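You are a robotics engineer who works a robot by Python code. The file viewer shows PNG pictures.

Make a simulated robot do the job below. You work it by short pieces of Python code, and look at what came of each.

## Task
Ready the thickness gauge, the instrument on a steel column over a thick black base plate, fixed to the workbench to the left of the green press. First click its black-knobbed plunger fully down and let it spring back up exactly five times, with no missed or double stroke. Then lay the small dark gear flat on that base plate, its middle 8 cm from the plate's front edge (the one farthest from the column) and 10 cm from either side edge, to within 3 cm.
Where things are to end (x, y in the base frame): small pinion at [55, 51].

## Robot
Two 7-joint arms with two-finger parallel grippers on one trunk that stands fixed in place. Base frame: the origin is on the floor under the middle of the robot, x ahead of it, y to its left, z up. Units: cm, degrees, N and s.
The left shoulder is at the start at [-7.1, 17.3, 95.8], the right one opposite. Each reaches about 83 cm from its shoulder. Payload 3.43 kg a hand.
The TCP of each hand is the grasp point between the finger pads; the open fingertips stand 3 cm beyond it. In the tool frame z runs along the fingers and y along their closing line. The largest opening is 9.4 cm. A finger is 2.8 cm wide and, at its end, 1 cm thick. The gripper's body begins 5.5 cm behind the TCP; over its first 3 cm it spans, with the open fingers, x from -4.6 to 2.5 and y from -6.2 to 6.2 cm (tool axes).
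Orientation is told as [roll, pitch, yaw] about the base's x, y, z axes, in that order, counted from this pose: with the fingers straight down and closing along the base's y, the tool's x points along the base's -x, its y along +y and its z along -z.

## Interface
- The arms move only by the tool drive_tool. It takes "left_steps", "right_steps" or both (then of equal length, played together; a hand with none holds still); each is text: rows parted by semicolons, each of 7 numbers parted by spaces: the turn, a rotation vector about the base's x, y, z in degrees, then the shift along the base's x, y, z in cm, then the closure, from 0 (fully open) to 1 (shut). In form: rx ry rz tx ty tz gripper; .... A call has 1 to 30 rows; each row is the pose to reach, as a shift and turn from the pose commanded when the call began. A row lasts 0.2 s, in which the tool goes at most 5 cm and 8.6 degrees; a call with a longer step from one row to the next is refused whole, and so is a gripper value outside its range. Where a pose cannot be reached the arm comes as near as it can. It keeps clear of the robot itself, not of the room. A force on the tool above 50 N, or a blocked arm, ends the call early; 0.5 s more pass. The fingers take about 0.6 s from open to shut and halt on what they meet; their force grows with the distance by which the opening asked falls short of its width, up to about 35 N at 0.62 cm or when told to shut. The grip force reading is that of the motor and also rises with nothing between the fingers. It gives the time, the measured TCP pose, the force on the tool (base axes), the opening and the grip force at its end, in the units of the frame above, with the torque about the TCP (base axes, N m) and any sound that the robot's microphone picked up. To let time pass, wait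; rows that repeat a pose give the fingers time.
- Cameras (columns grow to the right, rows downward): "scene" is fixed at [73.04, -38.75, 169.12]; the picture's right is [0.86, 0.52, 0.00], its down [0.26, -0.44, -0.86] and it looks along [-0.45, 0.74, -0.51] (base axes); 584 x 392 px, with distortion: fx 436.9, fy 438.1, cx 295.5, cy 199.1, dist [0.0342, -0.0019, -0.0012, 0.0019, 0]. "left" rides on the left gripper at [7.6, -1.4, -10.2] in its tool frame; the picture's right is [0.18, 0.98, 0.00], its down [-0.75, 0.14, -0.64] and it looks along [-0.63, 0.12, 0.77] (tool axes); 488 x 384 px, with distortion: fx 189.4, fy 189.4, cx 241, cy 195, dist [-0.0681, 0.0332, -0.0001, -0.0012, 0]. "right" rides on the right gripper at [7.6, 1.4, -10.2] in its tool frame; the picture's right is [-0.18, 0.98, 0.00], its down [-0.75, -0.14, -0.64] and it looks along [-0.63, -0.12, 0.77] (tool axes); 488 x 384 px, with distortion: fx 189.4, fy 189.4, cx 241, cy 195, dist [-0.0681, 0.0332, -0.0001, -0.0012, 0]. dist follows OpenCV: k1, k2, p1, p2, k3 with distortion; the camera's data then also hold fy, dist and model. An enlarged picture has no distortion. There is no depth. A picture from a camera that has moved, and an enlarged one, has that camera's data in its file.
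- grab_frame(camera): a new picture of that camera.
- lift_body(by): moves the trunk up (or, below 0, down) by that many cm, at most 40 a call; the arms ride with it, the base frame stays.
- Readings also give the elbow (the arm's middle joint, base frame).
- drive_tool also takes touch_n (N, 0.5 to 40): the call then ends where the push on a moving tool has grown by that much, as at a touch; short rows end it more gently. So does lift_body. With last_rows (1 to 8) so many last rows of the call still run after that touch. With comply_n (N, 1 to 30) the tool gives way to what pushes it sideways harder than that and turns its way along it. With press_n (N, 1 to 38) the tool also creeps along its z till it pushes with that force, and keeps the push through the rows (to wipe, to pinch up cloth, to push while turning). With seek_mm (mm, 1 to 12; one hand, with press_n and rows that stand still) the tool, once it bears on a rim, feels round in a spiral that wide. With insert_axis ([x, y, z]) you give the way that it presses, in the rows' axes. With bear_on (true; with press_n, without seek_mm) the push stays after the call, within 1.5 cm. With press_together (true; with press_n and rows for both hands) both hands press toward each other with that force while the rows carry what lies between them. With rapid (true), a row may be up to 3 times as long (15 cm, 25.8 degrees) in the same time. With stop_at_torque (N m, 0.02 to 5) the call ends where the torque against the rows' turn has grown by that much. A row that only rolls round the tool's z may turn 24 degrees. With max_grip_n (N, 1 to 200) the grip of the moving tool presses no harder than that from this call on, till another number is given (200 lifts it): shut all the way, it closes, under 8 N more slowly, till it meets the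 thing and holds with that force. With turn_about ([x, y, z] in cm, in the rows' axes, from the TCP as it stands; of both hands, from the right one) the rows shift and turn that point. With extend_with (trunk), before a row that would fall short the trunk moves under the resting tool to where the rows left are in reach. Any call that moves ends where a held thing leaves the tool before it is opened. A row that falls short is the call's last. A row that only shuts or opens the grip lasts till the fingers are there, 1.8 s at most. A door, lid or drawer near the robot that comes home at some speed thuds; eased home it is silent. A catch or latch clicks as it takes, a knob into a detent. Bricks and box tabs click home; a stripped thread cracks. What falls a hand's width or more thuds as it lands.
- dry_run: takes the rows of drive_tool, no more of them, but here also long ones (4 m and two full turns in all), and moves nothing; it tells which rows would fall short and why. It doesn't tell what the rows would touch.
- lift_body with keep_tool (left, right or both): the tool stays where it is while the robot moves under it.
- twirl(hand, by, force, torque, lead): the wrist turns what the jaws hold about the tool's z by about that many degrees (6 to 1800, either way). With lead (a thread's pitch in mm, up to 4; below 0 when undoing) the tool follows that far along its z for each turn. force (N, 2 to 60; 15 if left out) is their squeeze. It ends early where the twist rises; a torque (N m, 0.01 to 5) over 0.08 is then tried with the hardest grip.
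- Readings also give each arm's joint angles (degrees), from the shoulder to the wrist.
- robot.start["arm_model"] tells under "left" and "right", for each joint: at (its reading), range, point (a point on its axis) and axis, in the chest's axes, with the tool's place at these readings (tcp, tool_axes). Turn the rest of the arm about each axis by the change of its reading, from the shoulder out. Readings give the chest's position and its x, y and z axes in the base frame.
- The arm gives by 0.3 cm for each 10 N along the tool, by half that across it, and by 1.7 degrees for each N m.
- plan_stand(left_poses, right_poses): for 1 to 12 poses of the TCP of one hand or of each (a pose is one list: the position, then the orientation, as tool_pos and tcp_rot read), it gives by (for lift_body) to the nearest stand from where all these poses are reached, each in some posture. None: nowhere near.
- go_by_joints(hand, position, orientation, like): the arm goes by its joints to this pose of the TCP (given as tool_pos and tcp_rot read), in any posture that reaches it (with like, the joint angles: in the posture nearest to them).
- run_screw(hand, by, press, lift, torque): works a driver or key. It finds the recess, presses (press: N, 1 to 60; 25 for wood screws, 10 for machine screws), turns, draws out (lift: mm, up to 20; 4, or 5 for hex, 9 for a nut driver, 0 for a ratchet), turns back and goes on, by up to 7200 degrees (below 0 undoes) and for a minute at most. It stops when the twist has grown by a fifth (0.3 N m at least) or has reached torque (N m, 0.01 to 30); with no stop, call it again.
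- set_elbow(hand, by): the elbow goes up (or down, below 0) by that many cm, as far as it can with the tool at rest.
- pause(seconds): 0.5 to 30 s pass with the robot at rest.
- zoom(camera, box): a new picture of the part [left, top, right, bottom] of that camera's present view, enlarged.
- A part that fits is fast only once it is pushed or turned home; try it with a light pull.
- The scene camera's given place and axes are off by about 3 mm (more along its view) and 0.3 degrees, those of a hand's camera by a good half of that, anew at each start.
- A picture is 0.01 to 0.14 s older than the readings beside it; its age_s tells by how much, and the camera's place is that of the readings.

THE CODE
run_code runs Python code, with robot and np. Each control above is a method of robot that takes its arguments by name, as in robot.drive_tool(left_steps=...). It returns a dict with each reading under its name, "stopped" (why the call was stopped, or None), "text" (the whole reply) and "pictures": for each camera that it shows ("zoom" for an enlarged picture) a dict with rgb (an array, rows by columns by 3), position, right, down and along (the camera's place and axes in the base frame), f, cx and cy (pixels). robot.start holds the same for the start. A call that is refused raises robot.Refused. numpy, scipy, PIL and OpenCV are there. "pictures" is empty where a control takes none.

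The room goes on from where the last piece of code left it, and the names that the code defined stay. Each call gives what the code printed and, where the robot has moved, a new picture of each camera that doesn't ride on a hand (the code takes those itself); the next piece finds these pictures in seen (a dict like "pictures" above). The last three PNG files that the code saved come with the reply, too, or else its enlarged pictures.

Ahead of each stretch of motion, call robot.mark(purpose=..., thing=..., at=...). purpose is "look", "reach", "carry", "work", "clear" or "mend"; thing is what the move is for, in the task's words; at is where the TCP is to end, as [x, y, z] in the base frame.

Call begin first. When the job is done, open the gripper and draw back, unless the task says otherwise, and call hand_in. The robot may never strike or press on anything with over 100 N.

Request:
begin()

```text
The code runs in /workdir/runs/start0.
time: 0.0
left_tool_pos: [1.49, 43.15, 120.12]
left_tcp_rot: [0.0, 0.1, 0.0]
left_wrist_force: [-0.8, 0.1, 0.6]
left_moment: [-0.02, 0.01, -0.02]
left_finger_gap: 9.42
left_grasp_force: 0.1
left_joint angles: [70.2, -28.4, -3.8, 78.9, 2.3, 107.6, -74.5]
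left_elbow: [-6.02, 16.94, 128.16]
right_tool_pos: [28.57, -17.41, 120.11]
right_tcp_rot: [0.0, 0.1, 0.1]
right_wrist_force: [-0.4, 0.9, 0.7]
right_moment: [-0.02, -0.01, 0.0]
right_finger_gap: 9.4
right_grasp_force: 0.2
right_joint angles: [-24.8, 5.8, 8.4, 60.3, -25.3, 114.4, 20.9]
right_elbow: [3.78, -25.02, 125.23]
trunk travel left (down, up): [-23.7, 9.9]
chest position: [-10.04, -0.05, 96.24]
chest axes: [[0.9855, 0.0, -0.1696], [0.0, 1.0, 0.0], [0.1696, 0.0, 0.9855]]
at 0 s; pictures: scene
```

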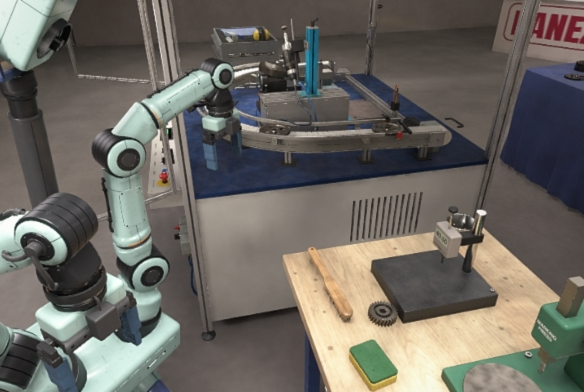

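```python
print(robot.start.keys())
print(robot.start['arm_model'])
from PIL import Image
import cv2
def save(p,name,s=1):
    im=Image.fromarray(p['rgb'])
    if s!=1: im=im.resize((int(im.width*s),int(im.height*s)),Image.LANCZOS)
    im.save(name)
z1=robot.zoom(camera='scene',box=[340,190,520,340])
print(z1['text'])
print({k:v for k,v in z1['pictures']['zoom'].items() if k!='rgb'}, z1['pictures']['zoom']['rgb'].shape)
save(z1['pictures']['zoom'],'z1.png')
l=robot.grab_frame(camera='left'); r=robot.grab_frame(camera='right')
save(l['pictures']['left'],'l.png',2);save(r['pictures']['right'],'r.png',2)
```

```text
dict_keys(['stopped', 'text', 'time', 'left_tool_pos', 'left_tcp_rot', 'left_wrist_force', 'left_moment', 'left_finger_gap', 'left_grasp_force', 'left_joint angles', 'left_elbow', 'right_tool_pos', 'right_tcp_rot', 'right_wrist_force', 'right_moment', 'right_finger_gap', 'right_grasp_force', 'right_joint angles', 'right_elbow', 'trunk travel left (down, up)', 'chest position', 'chest axes', 'pictures', 'arm_model'])
{'left': {'at': [70.19, -28.35, -3.78, 78.86, 2.27, 107.57, -74.5], 'range': [[-129.0, 129.0], [-84.0, 118.0], [-147.0, 147.0], [2.0, 147.0], [-164.0, 164.0], [-115.0, 115.0], [-172.0, 172.0]], 'point': [[3.0, 11.92, -14.85], [3.0, 17.34, 0.0], [1.44, 16.2, 9.48], [-1.35, 16.95, 32.14], [-0.17, 24.63, 38.69], [3.88, 43.22, 45.58], [5.07, 43.22, 38.69]], 'axis': [[0.0, 0.3429, 0.9394], [-0.9409, 0.3183, -0.1162], [0.1609, 0.118, -0.9799], [-0.9585, 0.2556, -0.1266], [-0.2, -0.9187, -0.3406], [-0.9497, 0.2674, -0.1634], [-0.1696, 0.0, 0.9855]], 'slides': [False, False, False, False, False, False, False], 'tcp': [7.35, 43.22, 25.38], 'tool_axes': [[-0.9855, 0.0, -0.1696], [0.0001, 1.0, 0.0], [0.1696, 0.0, -0.9855]]}, 'right': {'at': [-24.82, 5.76, 8.37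, 60.31, -25.31, 114.39, 20.92], 'range': [[-129.0, 129.0], [-84.0, 118.0], [-147.0, 147.0], [2.0, 147.0], [-164.0, 164.0], [-115.0, 115.0], [-172.0, 172.0]], 'point': [[3.0, -11.92, -14.85], [3.0, -17.34, 0.0], [3.88, -20.26, 9.18], [8.89, -25.13, 30.93], [15.02, -23.92, 38.95], [30.57, -17.35, 50.11], [31.76, -17.35, 43.21]], 'axis': [[0.0, 0.3429, -0.9394], [-0.4198, 0.8526, 0.3112], [0.091, -0.3016, 0.9491], [-0.5467, 0.7815, 0.3008], [0.7682, 0.3251, 0.5516], [-0.3518, 0.9341, -0.0607], [0.1699, 0.0, -0.9855]], 'slides': [False, False, False, False, False, False, False], 'tcp': [34.05, -17.35, 29.91], 'tool_axes': [[-0.9855, 0.0001, -0.1699], [0.0001, 1.0, 0.0], [0.1699, 0.0, -0.9855]]}}
2.62 times; it has an f, cx and cy of its own
{'position': array([ 73.04, -38.75, 169.12]), 'right': array([0.8553, 0.5181, 0.    ]), 'down': array([ 0.2647, -0.437 , -0.8596]), 'along': array([-0.4454,  0.7352, -0.511 ]), 'f': 1146.8, 'cx': -57.4, 'cy': 23.7, 'age_s': 0.086} (391, 584, 3)
at 0 s; pictures: z1.png, l.png, r.png
```

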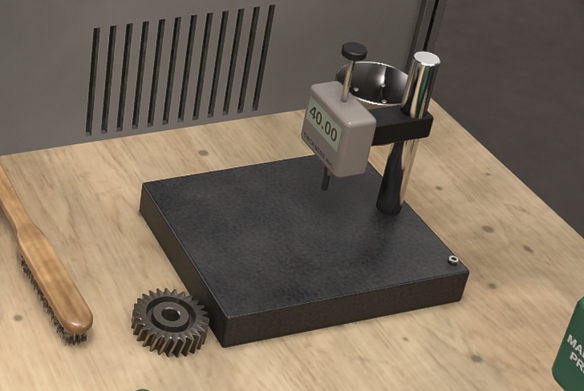

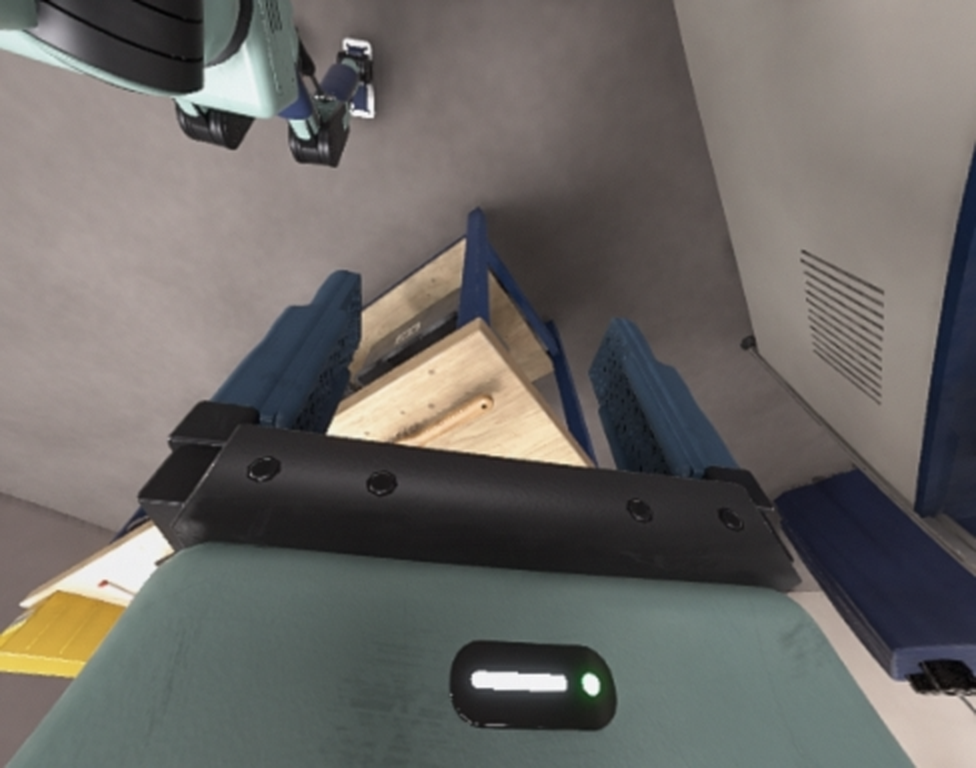

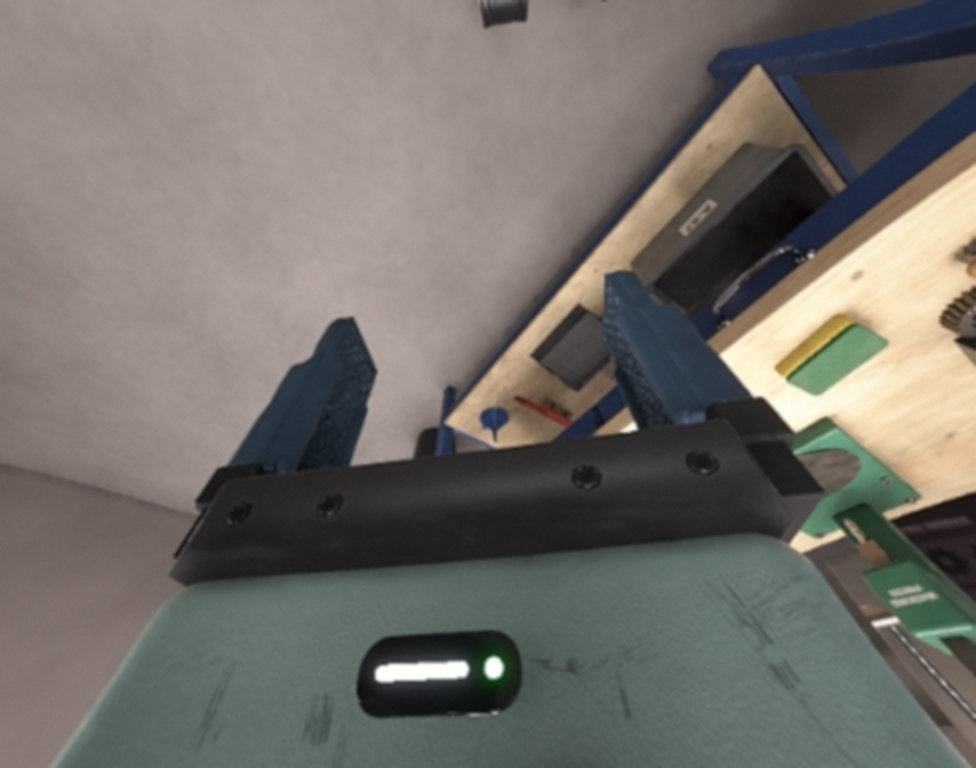

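```python
S0=robot.start['pictures']['scene']; L0=l['pictures']['left']; R0=r['pictures']['right']
for p in (S0,L0,R0): print({k:v for k,v in p.items() if k!='rgb'})
def zoom(cam,box,name=None,s=1):
    z=robot.zoom(camera=cam,box=box)['pictures']['zoom']
    if name: save(z,name,s)
    return z
za=zoom('scene',[270,230,420,330],'za.png',2)
zl=zoom('left',[180,140,300,235],'zl.png',2)
zr=zoom('right',[368,110,488,205],'zr.png',2)
```

```text
{'position': array([ 73.04, -38.75, 169.12]), 'right': array([0.8553, 0.5181, 0.    ]), 'down': array([ 0.2647, -0.437 , -0.8596]), 'along': array([-0.4454,  0.7352, -0.511 ]), 'f': 436.9, 'cx': 295.5, 'cy': 199.1, 'fy': 438.1, 'dist': array([ 0.0342, -0.0019, -0.0012,  0.0019,  0.    ]), 'model': 'radial', 'age_s': 0.086}
{'position': array([ -6.1 ,  41.65, 130.32]), 'right': array([-1.845e-01,  9.828e-01,  8.000e-04]), 'down': array([0.753 , 0.1408, 0.6428]), 'along': array([ 0.6316,  0.1191, -0.7661]), 'f': 189.4, 'cx': 241.0, 'cy': 195.0, 'fy': 189.4, 'dist': array([-0.0681,  0.0332, -0.0001, -0.0012,  0.    ]), 'model': 'radial', 'age_s': 0.085}
{'position': array([ 20.98, -16.01, 130.3 ]), 'right': array([0.1834, 0.983 , 0.0012]), 'down': array([ 0.753 , -0.1413,  0.6426]), 'along': array([ 0.6319, -0.1171, -0.7661]), 'f': 189.4, 'cx': 241.0, 'cy': 195.0, 'fy': 189.4, 'dist': array([-0.0681,  0.0332, -0.0001, -0.0012,  0.    ]), 'model': 'radial', 'age_s': 0.115}
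at 0 s; pictures: za.png, zl.png, zr.png
```

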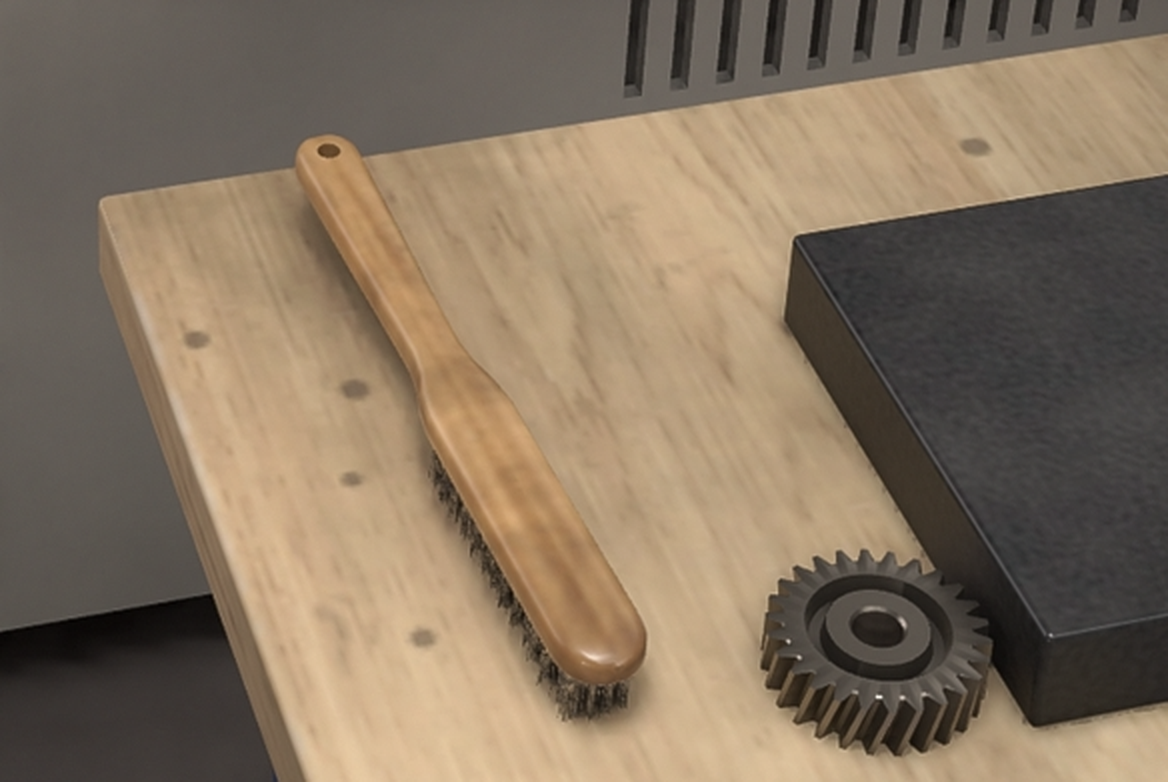

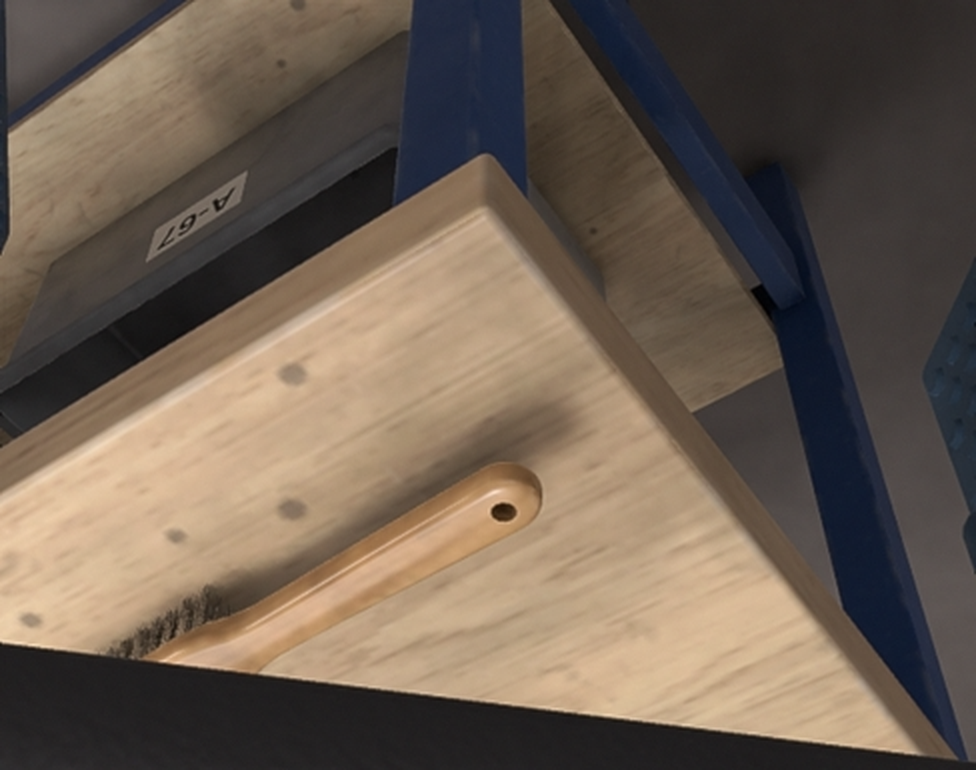

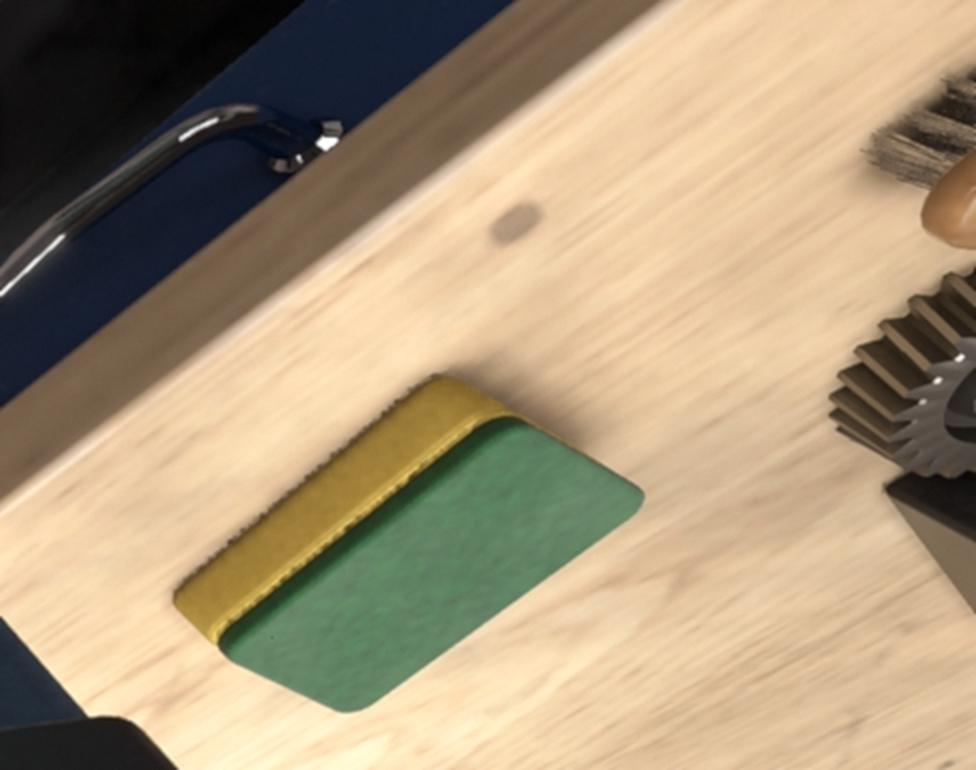

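```python
def ray(p,u,v,s=1):
    if s!=1: u=(u+0.5)/s-0.5; v=(v+0.5)/s-0.5
    if 'dist' in p:
        K=np.array([[p['f'],0,p['cx']],[0,p.get('fy',p['f']),p['cy']],[0,0,1.]])
        x,y=cv2.undistortPoints(np.array([[[u,v]]],float),K,np.array(p['dist'],float))[0,0]
    else:
        x=(u-p['cx'])/p['f']; y=(v-p['cy'])/p['f']
    d=x*np.array(p['right'])+y*np.array(p['down'])+np.array(p['along'])
    return np.array(p['position'],float),d/np.linalg.norm(d)
def tri(*rs):
    A=np.zeros((3,3));b=np.zeros(3)
    for o,d in rs:
        M=np.eye(3)-np.outer(d,d);A+=M;b+=M@o
    X=np.linalg.solve(A,b)
    return X.round(2),[round(float(np.linalg.norm(np.cross(X-o,d))),2) for o,d in rs]
def onz(r,z):
    o,d=r; return (o+d*(z-o[2])/d[2]).round(2)
def proj(p,X,s=1):
    X=np.array(X,float)-p['position']
    c=np.array([X@p['right'],X@p['down'],X@p['along']])
    if 'dist' in p:
        K=np.array([[p['f'],0,p['cx']],[0,p.get('fy',p['f']),p['cy']],[0,0,1.]])
        uv=cv2.projectPoints(c.reshape(1,3),np.zeros(3),np.zeros(3),K,np.array(p['dist'],float))[0].ravel()
    else: uv=np.array([p['cx']+p['f']*c[0]/c[2],p['cy']+p['f']*c[1]/c[2]])
    return (uv+0.5)*s-0.5
for a,b in [((196,340),(292,374)),((354,389),(291,510)),((350,479),(176,536)),((422,637),(30,620)),((328,150),(504,512)),((104,201),(486,208))]:
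    print(tri(ray(za,*a,2),ray(zl,*b,2)))
print(tri(ray(za,1033,725,2),ray(zr,884,487,2)))
zg=zoom('scene',[420,196,510,276],'zg.png',2)
zp=zoom('scene',[360,235,510,335],'zp.png',2)
```

```text
(array([24.91, 40.61, 90.37]), [0.09, 0.09])
(array([30.92, 41.19, 90.42]), [0.09, 0.09])
(array([32.97, 37.23, 90.39]), [0.1, 0.1])
(array([38.41, 32.05, 90.4 ]), [0.06, 0.06])
(array([26.03, 47.91, 94.42]), [0.1, 0.1])
(array([17.71, 45.81, 90.11]), [0.06, 0.06])
(array([56.28, 37.7 , 90.93]), [0.14, 0.14])
at 0 s; pictures: zg.png, zp.png
```

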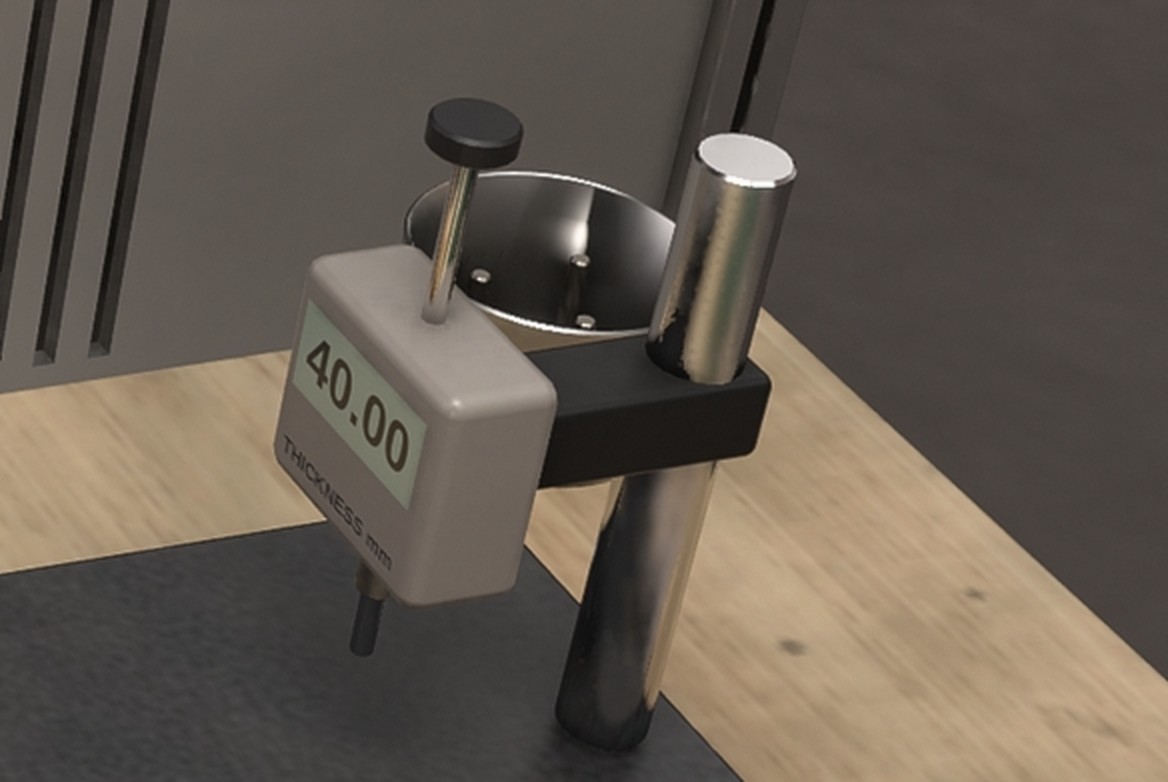

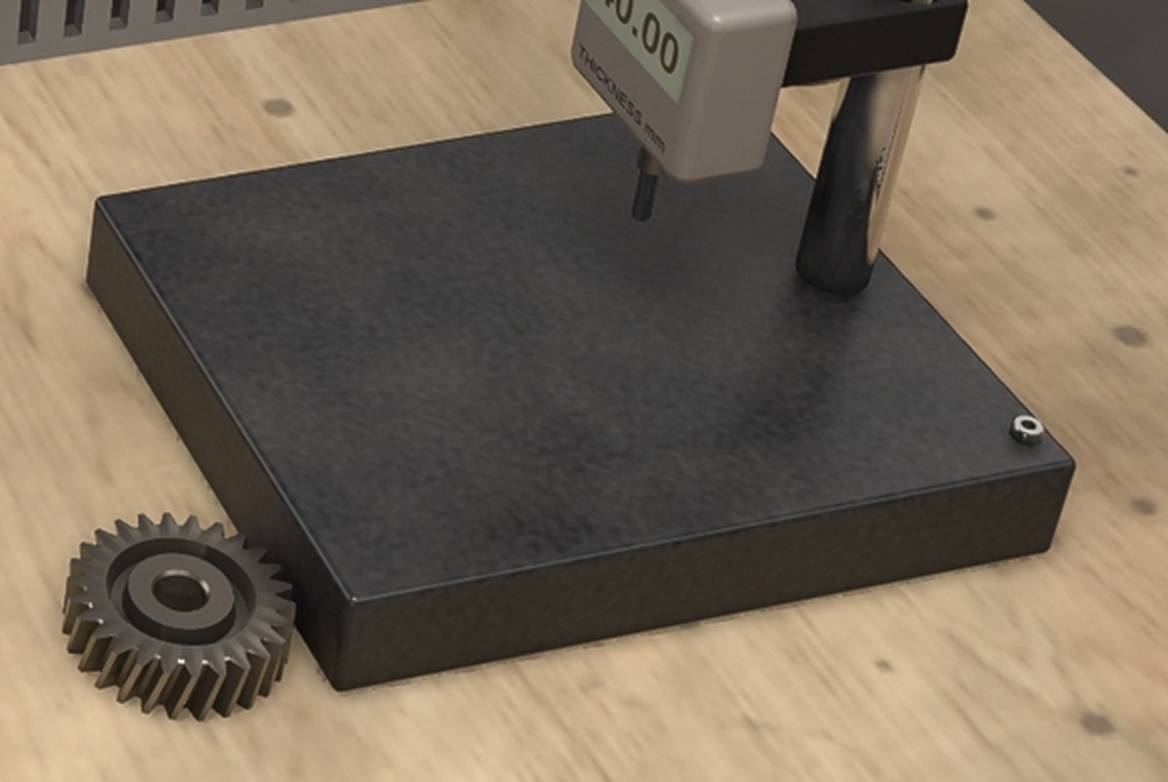

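```python
T=90.4
def vert(p,uv,xy,s=2):
    o,d=ray(p,*uv,s); t=((np.array(xy[:2])-o[:2])@d[:2])/(d[:2]@d[:2]); return (o+t*d).round(2)
for b,t in [((339,691),(351,601)),((1049,551),(1075,462)),((87,283),(98,198))]:
    B=onz(ray(zp,*b,2),T); print(B,vert(zp,t,B))
H=94.4
C=[onz(ray(zp,*t,2),H) for t in [(351,601),(1075,462),(98,198)]]
print(C, np.linalg.norm(C[1]-C[0]),np.linalg.norm(C[2]-C[0]))
e1=(C[1]-C[0]);e1/=np.linalg.norm(e1);e2=(C[2]-C[0]);e2/=np.linalg.norm(e2)
print(e1,e2,e1@e2,np.degrees(np.arctan2(e1[1],e1[0])))
mid=(C[0]+C[2])/2
print('target',mid+8*e1)
col=onz(ray(zp,834,267,2),H);print('col',col,(col-mid)@e1,(col-mid)@e2)
# plane of symmetry
def onplane(r,P,n):
    o,d=r; return (o+d*((P-o)@n)/(d@n)).round(2)
n=np.array([-e1[1],e1[0],0])
for nm,uv in [('knobtop',(475,120)),('rodbase',(434,318)),('tip',(362,650)),('coltop',(746,158))]:
    X=onplane(ray(zg,*uv,2),mid,n);print(nm,X,(X-mid)@e1)
for z in (92,92.5,93):
    print(z,[onz(ray(zp,*uv,2),z) for uv in [(181,590),(66,590),(297,596),(181,513),(181,672)]])
```

```text
[56.2 38.4 90.4] [56.1  38.38 94.12]
[73.56 55.84 90.4 ] [73.51 55.84 94.16]
[42.19 52.16 90.4 ] [42.23 52.17 94.2 ]
[array([56.16, 38.09, 94.4 ]), array([73.51, 55.54, 94.4 ]), array([42.32, 51.93, 94.4 ])] 24.607417580884025 19.57271570324363
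[0.70507195 0.70913577 0.        ] [-0.70710678  0.70710678  0.        ] 0.0028735513544328652 45.16464259140744
target [54.88057563 50.68308616 94.4       ]
col [64.89 61.31 94.4 ] 22.593289124003523 0.4596194077712498
knobtop [ 59.37  55.2  114.63] 14.368472385930794
rodbase [ 59.41  55.24 108.89] 14.425040694873596
tip [59.41 55.23 98.49] 14.417949337179254
coltop [ 64.94  60.8  112.35] 22.26688347929907
92 [array([50.98, 38.29, 92.  ]), array([47.95, 36.46, 92.  ]), array([54.13, 39.9 , 92.  ]), array([49.74, 41.45, 92.  ]), array([52.24, 35.11, 92.  ])]
92.5 [array([51.13, 37.79, 92.5 ]), array([48.11, 35.97, 92.5 ]), array([54.25, 39.39, 92.5 ]), array([49.89, 40.93, 92.5 ]), array([52.37, 34.63, 92.5 ])]
93 [array([51.27, 37.29, 93.  ]), array([48.28, 35.48, 93.  ]), array([54.37, 38.88, 93.  ]), array([50.04, 40.41, 93.  ]), array([52.51, 34.15, 93.  ])]
at 0 s; pictures: none, as the robot has not moved
```

```python
zh=zoom('scene',[160,50,290,180],'zh.png',2)
zh2=zoom('scene',[0,200,200,392],'zh2.png',2)
from scipy.spatial.transform import Rotation as Rot
R0m=np.diag([-1.,1,-1])
def Rm(rpy): return Rot.from_euler('xyz',rpy,degrees=True).as_matrix()@R0m
def rpy(R): return Rot.from_matrix(R@R0m.T).as_euler('xyz',degrees=True)
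K=np.array([59.4,55.2,114.6])
for tilt in (0,20,30,45,60,75):
  for yaw in (45,):
    o=[0,-tilt,yaw];R=Rm(o)
    p=K-3*R[:,2]
    out=[]
    for poses in ([[*(p+[0,0,2]),*o],[*(p-[0,0,4]),*o]],[[51.1,37.8,93.5,*o]],[[54,50,97.5,*o],[54,50,100,*o]]):
        try:
            a=robot.plan_stand(left_poses=[[float(x) for x in q] for q in poses]); out.append(a['text'])
        except Exception as e: out.append(str(e))
    print(tilt,yaw,out)
```

```text
0 45 ['by: None', 'by: None', 'by: None']
20 45 ['by: None', 'by: 0.0', 'by: None']
30 45 ['by: None', 'by: 0.0', 'by: None']
45 45 ['by: None', 'by: 0.0', 'by: 0.0']
60 45 ['by: None', 'by: 0.0', 'by: 0.0']
75 45 ['by: None', 'by: 0.0', 'by: 0.0']
at 0 s; pictures: scene, zh.png, zh2.png
```

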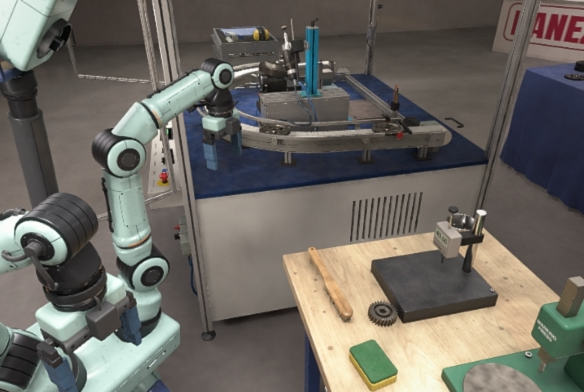

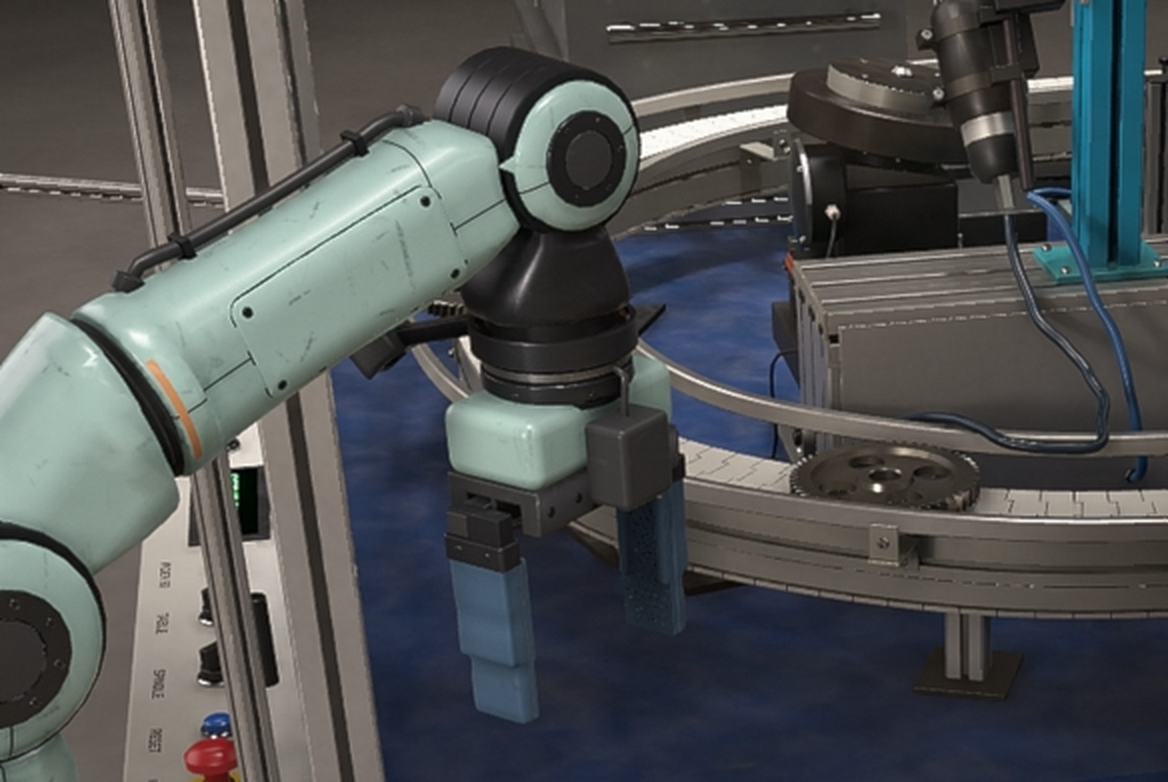

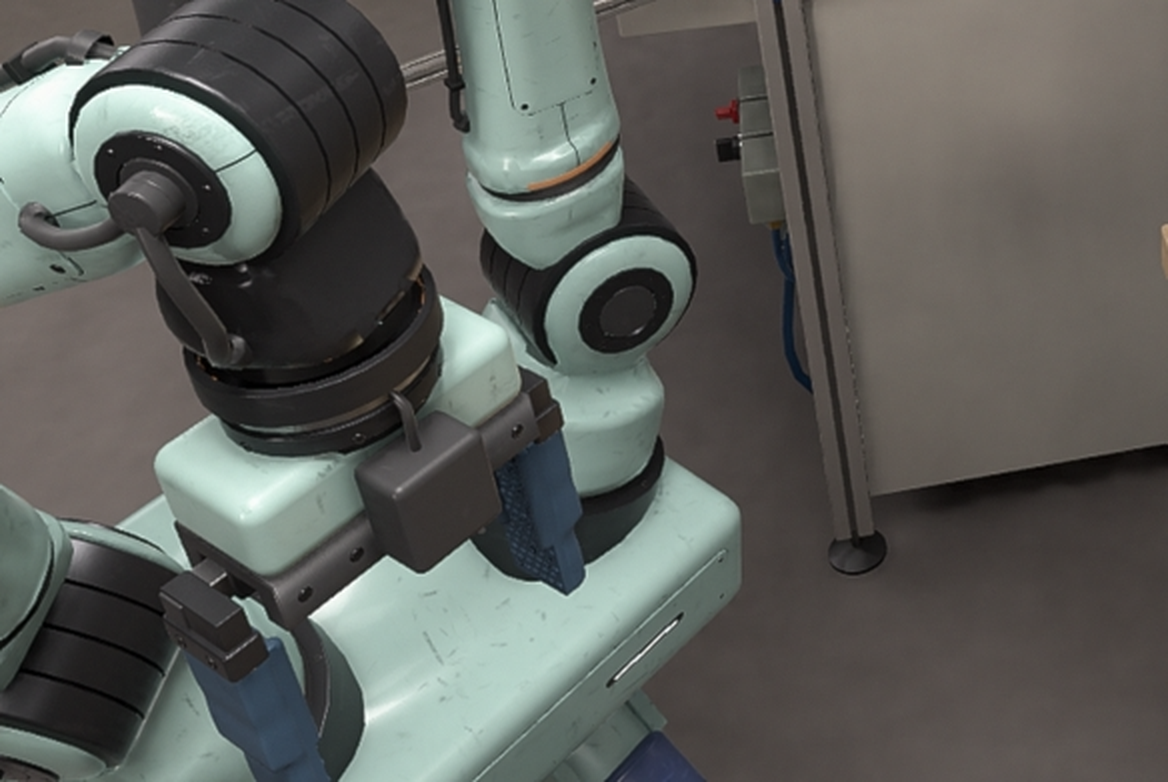

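```python
am=robot.start['arm_model']['left']
CP=np.array(robot.start['chest position']);CA=np.array(robot.start['chest axes']).T
def fk(q,CP=CP,CA=CA,pts=False):
    R=np.eye(3);t=np.zeros(3);P=[]
    for i in range(7):
        a=np.array(am['axis'][i]);a/=np.linalg.norm(a);p=np.array(am['point'][i])
        P.append(CP+CA@(R@p+t))
        Ri=Rot.from_rotvec(a*np.radians(q[i]-am['at'][i])).as_matrix()
        t=t+R@(p-Ri@p);R=R@Ri
    X=CP+CA@(R@np.array(am['tcp'])+t);RR=CA@R@np.array(am['tool_axes']).T
    return (X,RR,np.array(P)) if pts else (X,RR)
print(fk(am['at'],pts=True))
for tilt in (65,70,75,80,85,90,100):
  for yaw in (25,30,35,45):
    o=[0,-tilt,yaw];R=Rm(o)
    p=K-2.5*R[:,2]-1.2*R[:,0]
    out=[]
    for poses in ([[*(p+[0,0,1.5]),*o],[*(p-[0,0,4]),*o]],):
        a=robot.plan_stand(left_poses=[[float(x) for x in q] for q in poses]); out.append(a['text'])
    print(tilt,yaw,out)
```

```text
(array([  1.507873,  43.17    , 120.00543 ]), array([[-9.99974410e-01,  9.85500000e-05, -1.94304572e-18],
       [ 0.00000000e+00,  1.00000000e+00,  0.00000000e+00],
       [-1.94304572e-18, -1.69600000e-05, -9.99974410e-01]]), array([[ -9.60206 ,  11.87    ,  81.096525],
       [ -7.0835  ,  17.29    ,  95.7312  ],
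       [ -7.013072,  16.15    , 105.338316],
       [ -5.919481,  16.9     , 128.14293 ],
       [ -3.645711,  24.58    , 134.397827],
       [  1.514108,  43.17    , 140.501042],
       [  1.518309,  43.17    , 133.509123]]))
65 25 ['by: None']
65 30 ['by: None']
65 35 ['by: None']
65 45 ['by: None']
70 25 ['by: None']
70 30 ['by: None']
70 35 ['by: None']
70 45 ['by: None']
75 25 ['by: None']
75 30 ['by: None']
75 35 ['by: None']
75 45 ['by: None']
80 25 ['by: None']
80 30 ['by: None']
80 35 ['by: None']
80 45 ['by: None']
85 25 ['by: 0.0']
85 30 ['by: 0.0']
85 35 ['by: 0.0']
85 45 ['by: None']
90 25 ['by: 0.0']
90 30 ['by: 0.0']
90 35 ['by: 0.0']
90 45 ['by: 0.0']
100 25 ['by: 0.0']
100 30 ['by: 0.0']
100 35 ['by: 0.0']
100 45 ['by: 0.0']
at 0 s; pictures: scene
```

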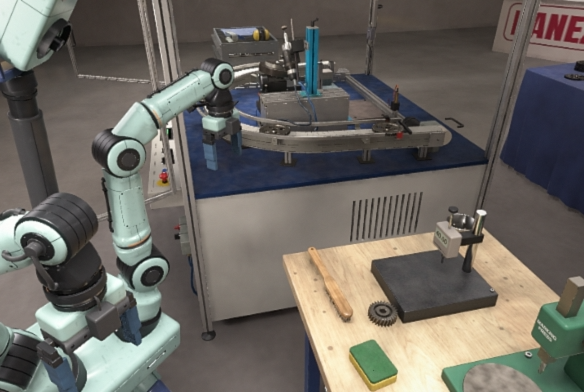

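```python
from scipy.spatial.transform import Slerp
for q4 in (2,10,20,30,40,50):
    q=list(am['at']);q[3]=q4;P=fk(q,pts=True)[2];print(q4,np.linalg.norm(P[5]-P[1]).round(2))
cmdP=np.array(robot.start['left_tool_pos'],float);cmdR=Rm(robot.start['left_tcp_rot'])
def rows(poses,P0=None,Rr=None):
    P0=cmdP if P0 is None else P0; Rr=cmdR if Rr is None else Rr
    out=[]
    for p,R,g in poses:
        rv=Rot.from_matrix(R@Rr.T).as_rotvec(degrees=True);d=np.array(p)-P0
        out.append(' '.join('%.3f'%x for x in [*rv,*d,g]))
    return '; '.join(out)
def seg(p0,Ra,p1,Rb,n,g0,g1,ease=True,ctrl=None):
    sl=Slerp([0,1],Rot.from_matrix([Ra,Rb]));out=[]
    for i in range(1,n+1):
        t=i/n
        s=(0.5*t+0.5*(3*t*t-2*t**3)) if ease else t
        s=min(1,s)
        p=np.array(p0)*(1-s)+np.array(p1)*s if ctrl is None else (1-s)**2*np.array(p0)+2*s*(1-s)*np.array(ctrl)+s*s*np.array(p1)
        out.append((p,sl(s).as_matrix(),g0+(g1-g0)*s))
    return out
Rk=Rm([0,-90,30]);fw=Rk[:,2]
Pk=K-1.5*fw+[0,0,1.4]
pre=Pk-7*fw+[0,0,1.5]
path=seg(cmdP,cmdR,pre,Rk,16,0,1)
print(robot.dry_run(left_steps=rows(path+[(Pk+[0,0,1.5],Rk,1),(Pk+[0,0,-2],Rk,1),(Pk+[0,0,-4.5],Rk,1)]))['text'])
for tilt in (30,35,38,40,45):
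    Rg=Rm([0,-tilt,45]);Rp=Rm([0,-tilt,30])
    Pg=np.array([51.1,37.8,92])-2.2*Rg[:,2];Pp=np.array([54.9,50.7,96])-2.2*Rp[:,2]
    print(tilt,robot.dry_run(left_steps=rows(path+[(Pg+[-3,-3,12],Rg,0),(Pg,Rg,0),(Pg+[0,0,6],Rg,0),(Pp+[0,0,1.5],Rp,0),(Pp,Rp,0)]))['text'])
print('brush',[onz(ray(za,*uv,2),94.2) for uv in [(600,668),(645,635),(550,640),(497,385),(425,400)]])
zs=zoom('scene',[320,285,420,392],'zs.png',2)
zgear=zoom('scene',[358,293,408,333],'zgear.png',2)
zcam=zoom('scene',[180,85,250,175],'zcam.png',2)
```

```text
2 62.11
10 62.38
20 62.29
30 61.73
40 60.69
50 59.2
every row is in reach
30 left hand would fall short: row 20 (row 20: joint 7 at its end (1 is at the shoulder); short by 0.7 cm and 1.0 degrees; another posture of the arm reaches the last pose; with extend_with the robot looks for a place from which the rows are in reach)
35 every row is in reach
38 every row is in reach
40 every row is in reach
45 every row is in reach
brush [array([45.18, 30.19, 94.2 ]), array([45.75, 32.11, 94.2 ]), array([43.4 , 30.45, 94.2 ]), array([36.85, 39.86, 94.2 ]), array([35.17, 37.98, 94.2 ])]
at 0 s; pictures: scene, zs.png, zgear.png, zcam.png
```

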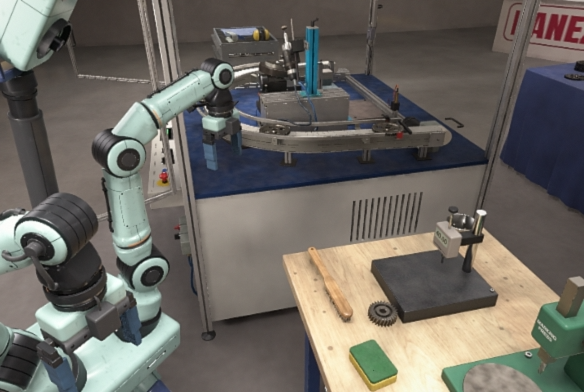

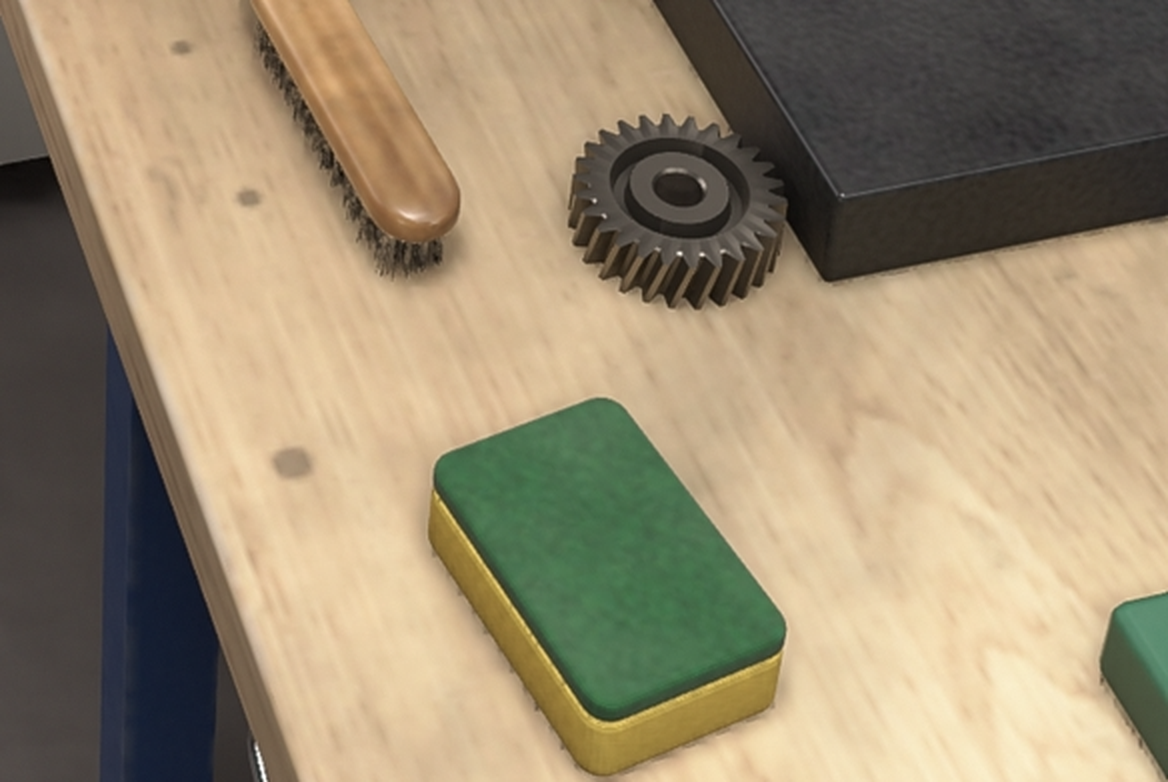

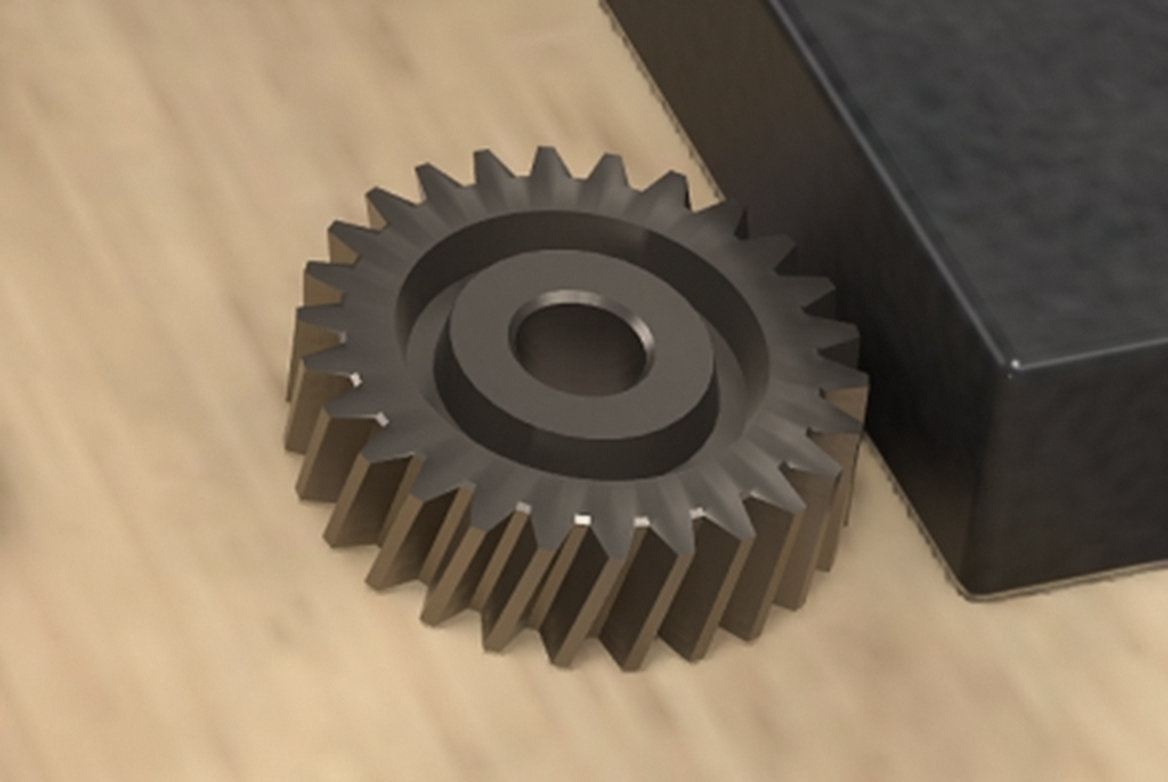

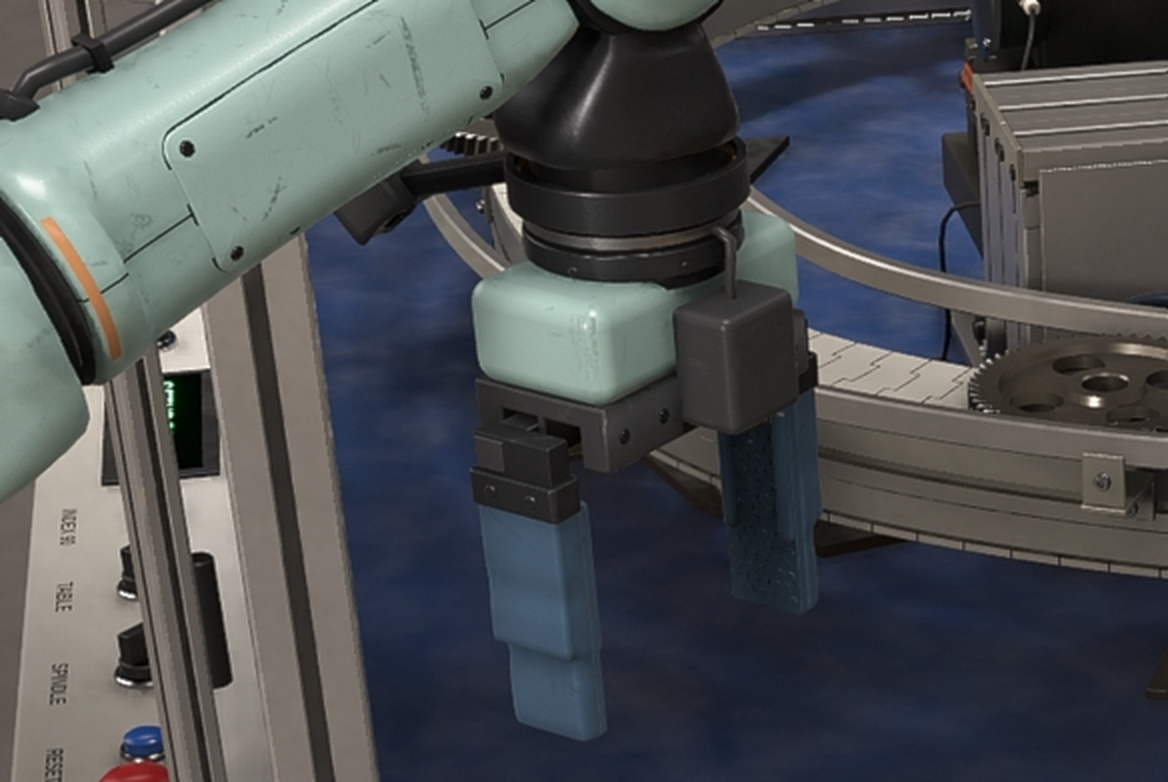

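```python
rng=np.array(am['range'])
def ik(q,P,R,it=60):
    q=np.array(q,float)
    for _ in range(it):
        X,RR=fk(q)
        U,_,Vt=np.linalg.svd(RR);RR=U@Vt
        e=np.r_[P-X,Rot.from_matrix(R@RR.T).as_rotvec()*20]
        if np.linalg.norm(e)<0.02:break
        J=np.zeros((6,7))
        for i in range(7):
            qq=q.copy();qq[i]+=0.05;X2,R2=fk(qq);U,_,Vt=np.linalg.svd(R2);R2=U@Vt
            J[:,i]=np.r_[X2-X,Rot.from_matrix(R2@RR.T).as_rotvec()*20]/0.05
        dq=J.T@np.linalg.solve(J@J.T+1e-3*np.eye(6),e)
        dq*=min(1,5/np.abs(dq).max())
        q=np.clip(q+dq,rng[:,0],rng[:,1])
    return q,np.linalg.norm(e)
np.set_printoptions(precision=2,suppress=True,linewidth=150)
for tilt,yaw in ((90,30),(82,30),(78,30),(85,38)):
    Rk=Rm([0,-tilt,yaw]);Pk=K-2.2*Rk[:,2]-1.4*Rk[:,0]
    h=np.array([np.cos(np.radians(yaw)),np.sin(np.radians(yaw)),0])
    pre=Pk-7*h+[0,0,1.5]
    path=seg(cmdP,cmdR,pre,Rk,16,0,1)+[(Pk+[0,0,1.2],Rk,1),(Pk+[0,0,-2],Rk,1),(Pk+[0,0,-4.5],Rk,1)]
    print(tilt,yaw,robot.dry_run(left_steps=rows(path))['text'])
    q=am['at']
    for i,(p,R,g) in enumerate(path):
        q,e=ik(q,p,R)
        if i%4==3 or i>15: print('  ',i,q.round(0),round(e,2),fk(q,pts=True)[2][3].round(0))
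```

```text
90 30 every row is in reach
   3 [ 70. -28.   3.  81.  17.  92. -60.] 0.0 [ -5.  17. 128.]
   7 [ 69. -26.  16.  90.  31.  56. -50.] 0.0 [ -4.  18. 128.]
   11 [ 67. -12.  35.  92.  38.   9. -49.] 0.02 [ -1.  24. 127.]
   15 [ 58.  13.  49.  81.  32. -24. -58.] 0.01 [  5.  34. 121.]
   16 [ 41.  27.  39.  57.  48. -18. -83.] 0.02 [ 11.  36. 115.]
   17 [ 46.  29.  44.  62.  36. -22. -73.] 0.01 [ 11.  37. 115.]
   18 [ 49.  31.  48.  65.  28. -25. -67.] 0.01 [ 10.  38. 114.]
82 30 left hand would fall short: row 15, 16, 17, 18, 19 (row 15: joint 1 at its end (1 is at the shoulder); short by 1.8 cm and 3.0 degrees; another posture of the arm reaches the last pose; with extend_with the robot looks for a place from which the rows are in reach)
   3 [ 71. -27.   4.  80.  16.  94. -60.] 0.0 [ -5.  17. 128.]
   7 [ 71. -24.  19.  85.  27.  61. -46.] 0.0 [ -4.  19. 128.]
   11 [ 81. -12.  47.  86.  22.  20. -31.] 0.01 [  0.  24. 127.]
   15 [129. -14. 110.  79.  -2.  -4.   3.] 12.97 [  6.  23. 125.]
   16 [129. -12. 126.  73. -17.  -2.  15.] 31.27 [  6.  23. 125.]
   17 [129. -22. 111.  74. -49. -11.  58.] 27.81 [  9.  20. 124.]
   18 [129. -35.  94.  75. -52. -22.  79.] 26.15 [ 12.  15. 122.]
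78 30 left hand would fall short: row 15, 16, 17, 18, 19 (row 15: joint 1 at its end (1 is at the shoulder); short by 2.1 cm and 3.0 degrees; another posture of the arm reaches the last pose; with extend_with the robot looks for a place from which the rows are in reach)
   3 [ 71. -27.   5.  79.  15.  95. -59.] 0.0 [ -5.  18. 128.]
   7 [ 72. -23.  20.  83.  25.  63. -43.] 0.0 [ -3.  19. 128.]
   11 [ 84. -11.  51.  82.  15.  25. -24.] 0.01 [  1.  24. 126.]
   15 [129. -16. 107.  75.  39.   4. -36.] 12.9 [  7.  23. 125.]
   16 [129. -28. 101.  63.  74.  18. -55.] 27.08 [ 10.  18. 123.]
   17 [129. -34.  92.  68.  99.  22. -72.] 26.43 [ 12.  15. 122.]
   18 [129. -37.  90.  72. 111.  23. -81.] 26.57 [ 13.  14. 121.]
85 38 left hand would fall short: row 15, 16, 17, 18, 19 (row 15: joint 1 at its end (1 is at the shoulder); short by 0.8 cm and 1.0 degrees; another posture of the arm reaches the last pose; with extend_with the robot looks for a place from which the rows are in reach)
   3 [ 71. -28.   5.  81.  16.  92. -58.] 0.0 [ -5.  17. 128.]
   7 [ 74. -27.  22.  89.  27.  57. -42.] 0.0 [ -4.  17. 128.]
   11 [ 95. -19.  57.  89.  25.  14. -25.] 0.01 [  2.  20. 127.]
   15 [129. -27.  96.  78.  25.  -7.  -7.] 8.46 [ 10.  18. 123.]
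   16 [129. -27. 108.  67.  18.  -3.  -2.] 25.52 [ 10.  18. 123.]
   17 [129. -29. 107.  73.   5.  -8.  13.] 25.54 [ 11.  17. 123.]
   18 [129. -33. 102.  76.  -7. -12.  30.] 25.32 [ 12.  15. 122.]
at 0 s; pictures: scene
```

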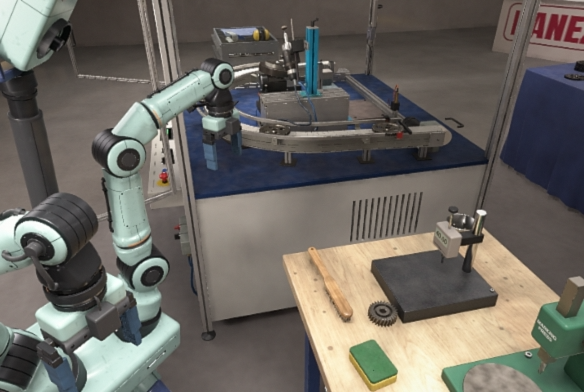

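```python
def orth(R):
    U,_,Vt=np.linalg.svd(R);return U@Vt
for tilt,yaw in ((90,30),(80,30)):
    Rk=Rm([0,-tilt,yaw]);Pk=K-2.0*Rk[:,2]-1.4*Rk[:,0]
    h=np.array([np.cos(np.radians(yaw)),np.sin(np.radians(yaw)),0])
    pre=Pk-6*h+[0,0,1.5]
    for seed in ([-20,25,-50,70,0,-10,0],[0,25,-30,70,0,-10,0],[20,25,-10,70,0,-10,0],[40,25,20,70,20,-10,-30],[50,35,50,70,40,-20,-70]):
        q1,e=ik(seed,pre,Rk)
        n=18;path=[]
        for i in range(1,n+1):
            t=i/n;s=0.5*t+0.5*(3*t*t-2*t**3)
            X,R=fk(np.array(am['at'])*(1-s)+q1*s);path.append((X,orth(R),s))
        ex=[(Pk+[0,0,1.2],Rk,1),(Pk+[0,0,-4.5],Rk,1)]
        qa,_=ik(q1,ex[0][0],Rk);qb,_=ik(qa,ex[1][0],Rk)
        print(tilt,q1.round(0),qa.round(0),qb.round(0),fk(qb,pts=True)[2][3].round(0),'mid',path[8][0].round(0),robot.dry_run(left_steps=rows(path+ex))['text'])
```

```text
90 [-22.  16. -53.  78.   1. -16.  -0.] [ -1.  27. -37.  56.  -8.  -7.  12.] [ -2.  29. -40.  64.  -5. -17.  11.] [ 15.  28. 117.] mid [ 23.  64. 111.] every row is in reach
90 [-15.  14. -43.  78.   8. -16. -11.] [  2.  27. -31.  56.   1.  -7.  -0.] [  3.  28. -30.  64.   0. -17.   1.] [ 14.  29. 117.] mid [ 24.  63. 112.] every row is in reach
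90 [ -3.  12. -27.  78.  15. -17. -23.] [  6.  26. -24.  56.  13.  -8. -16.] [ 11.  26. -17.  64.   7. -17. -13.] [ 14.  31. 117.] mid [ 26.  61. 114.] every row is in reach
90 [ 29.  12.  13.  78.  27. -20. -44.] [ 22.  24.   4.  56.  40. -11. -57.] [ 32.  26.  17.  64.  21. -20. -43.] [ 12.  34. 116.] mid [ 31.  57. 116.] every row is in reach
90 [ 59.  17.  54.  78.  36. -25. -66.] [ 43.  29.  44.  56.  50. -19. -88.] [ 50.  33.  52.  64.  29. -25. -72.] [ 11.  38. 113.] mid [ 36.  53. 114.] every row is in reach
80 [-21.  17. -53.  70.   1.   1.   0.] [  4.  29. -32.  44.   6.  12.  -3.] [  4.  28. -30.  56.   5.   1.  -4.] [ 14.  29. 117.] mid [ 22.  63. 112.] every row is in reach
80 [-21.  17. -53.  70.   5.   2.  -4.] [  3.  29. -34.  44.  10.  12.  -6.] [  4.  28. -30.  56.  10.   1.  -9.] [ 15.  29. 117.] mid [ 22.  63. 112.] every row is in reach
80 [-22.  17. -54.  70.  11.   2. -10.] [  1.  30. -37.  44.  16.  13. -10.] [  3.  28. -30.  56.  16.   1. -14.] [ 15.  29. 117.] mid [ 23.  62. 112.] every row is in reach
80 [-26.  19. -62.  70.  68.   4. -63.] [ -9.  38. -72.  44.  69.  20. -38.] [ -3.  31. -44.  56.  86.   5. -77.] [ 15.  28. 117.] mid [ 28.  59. 114.] every row is in reach
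80 [  45.   14.   38.   70.   82.  -19. -106.] [  38.   31.   44.   44.   97.  -25. -137.] [  39.   29.   35.   56.   76.  -18. -107.] [ 12.  36. 115.] mid [ 38.  51. 122.] every row is in reach
at 0 s; pictures: scene
```

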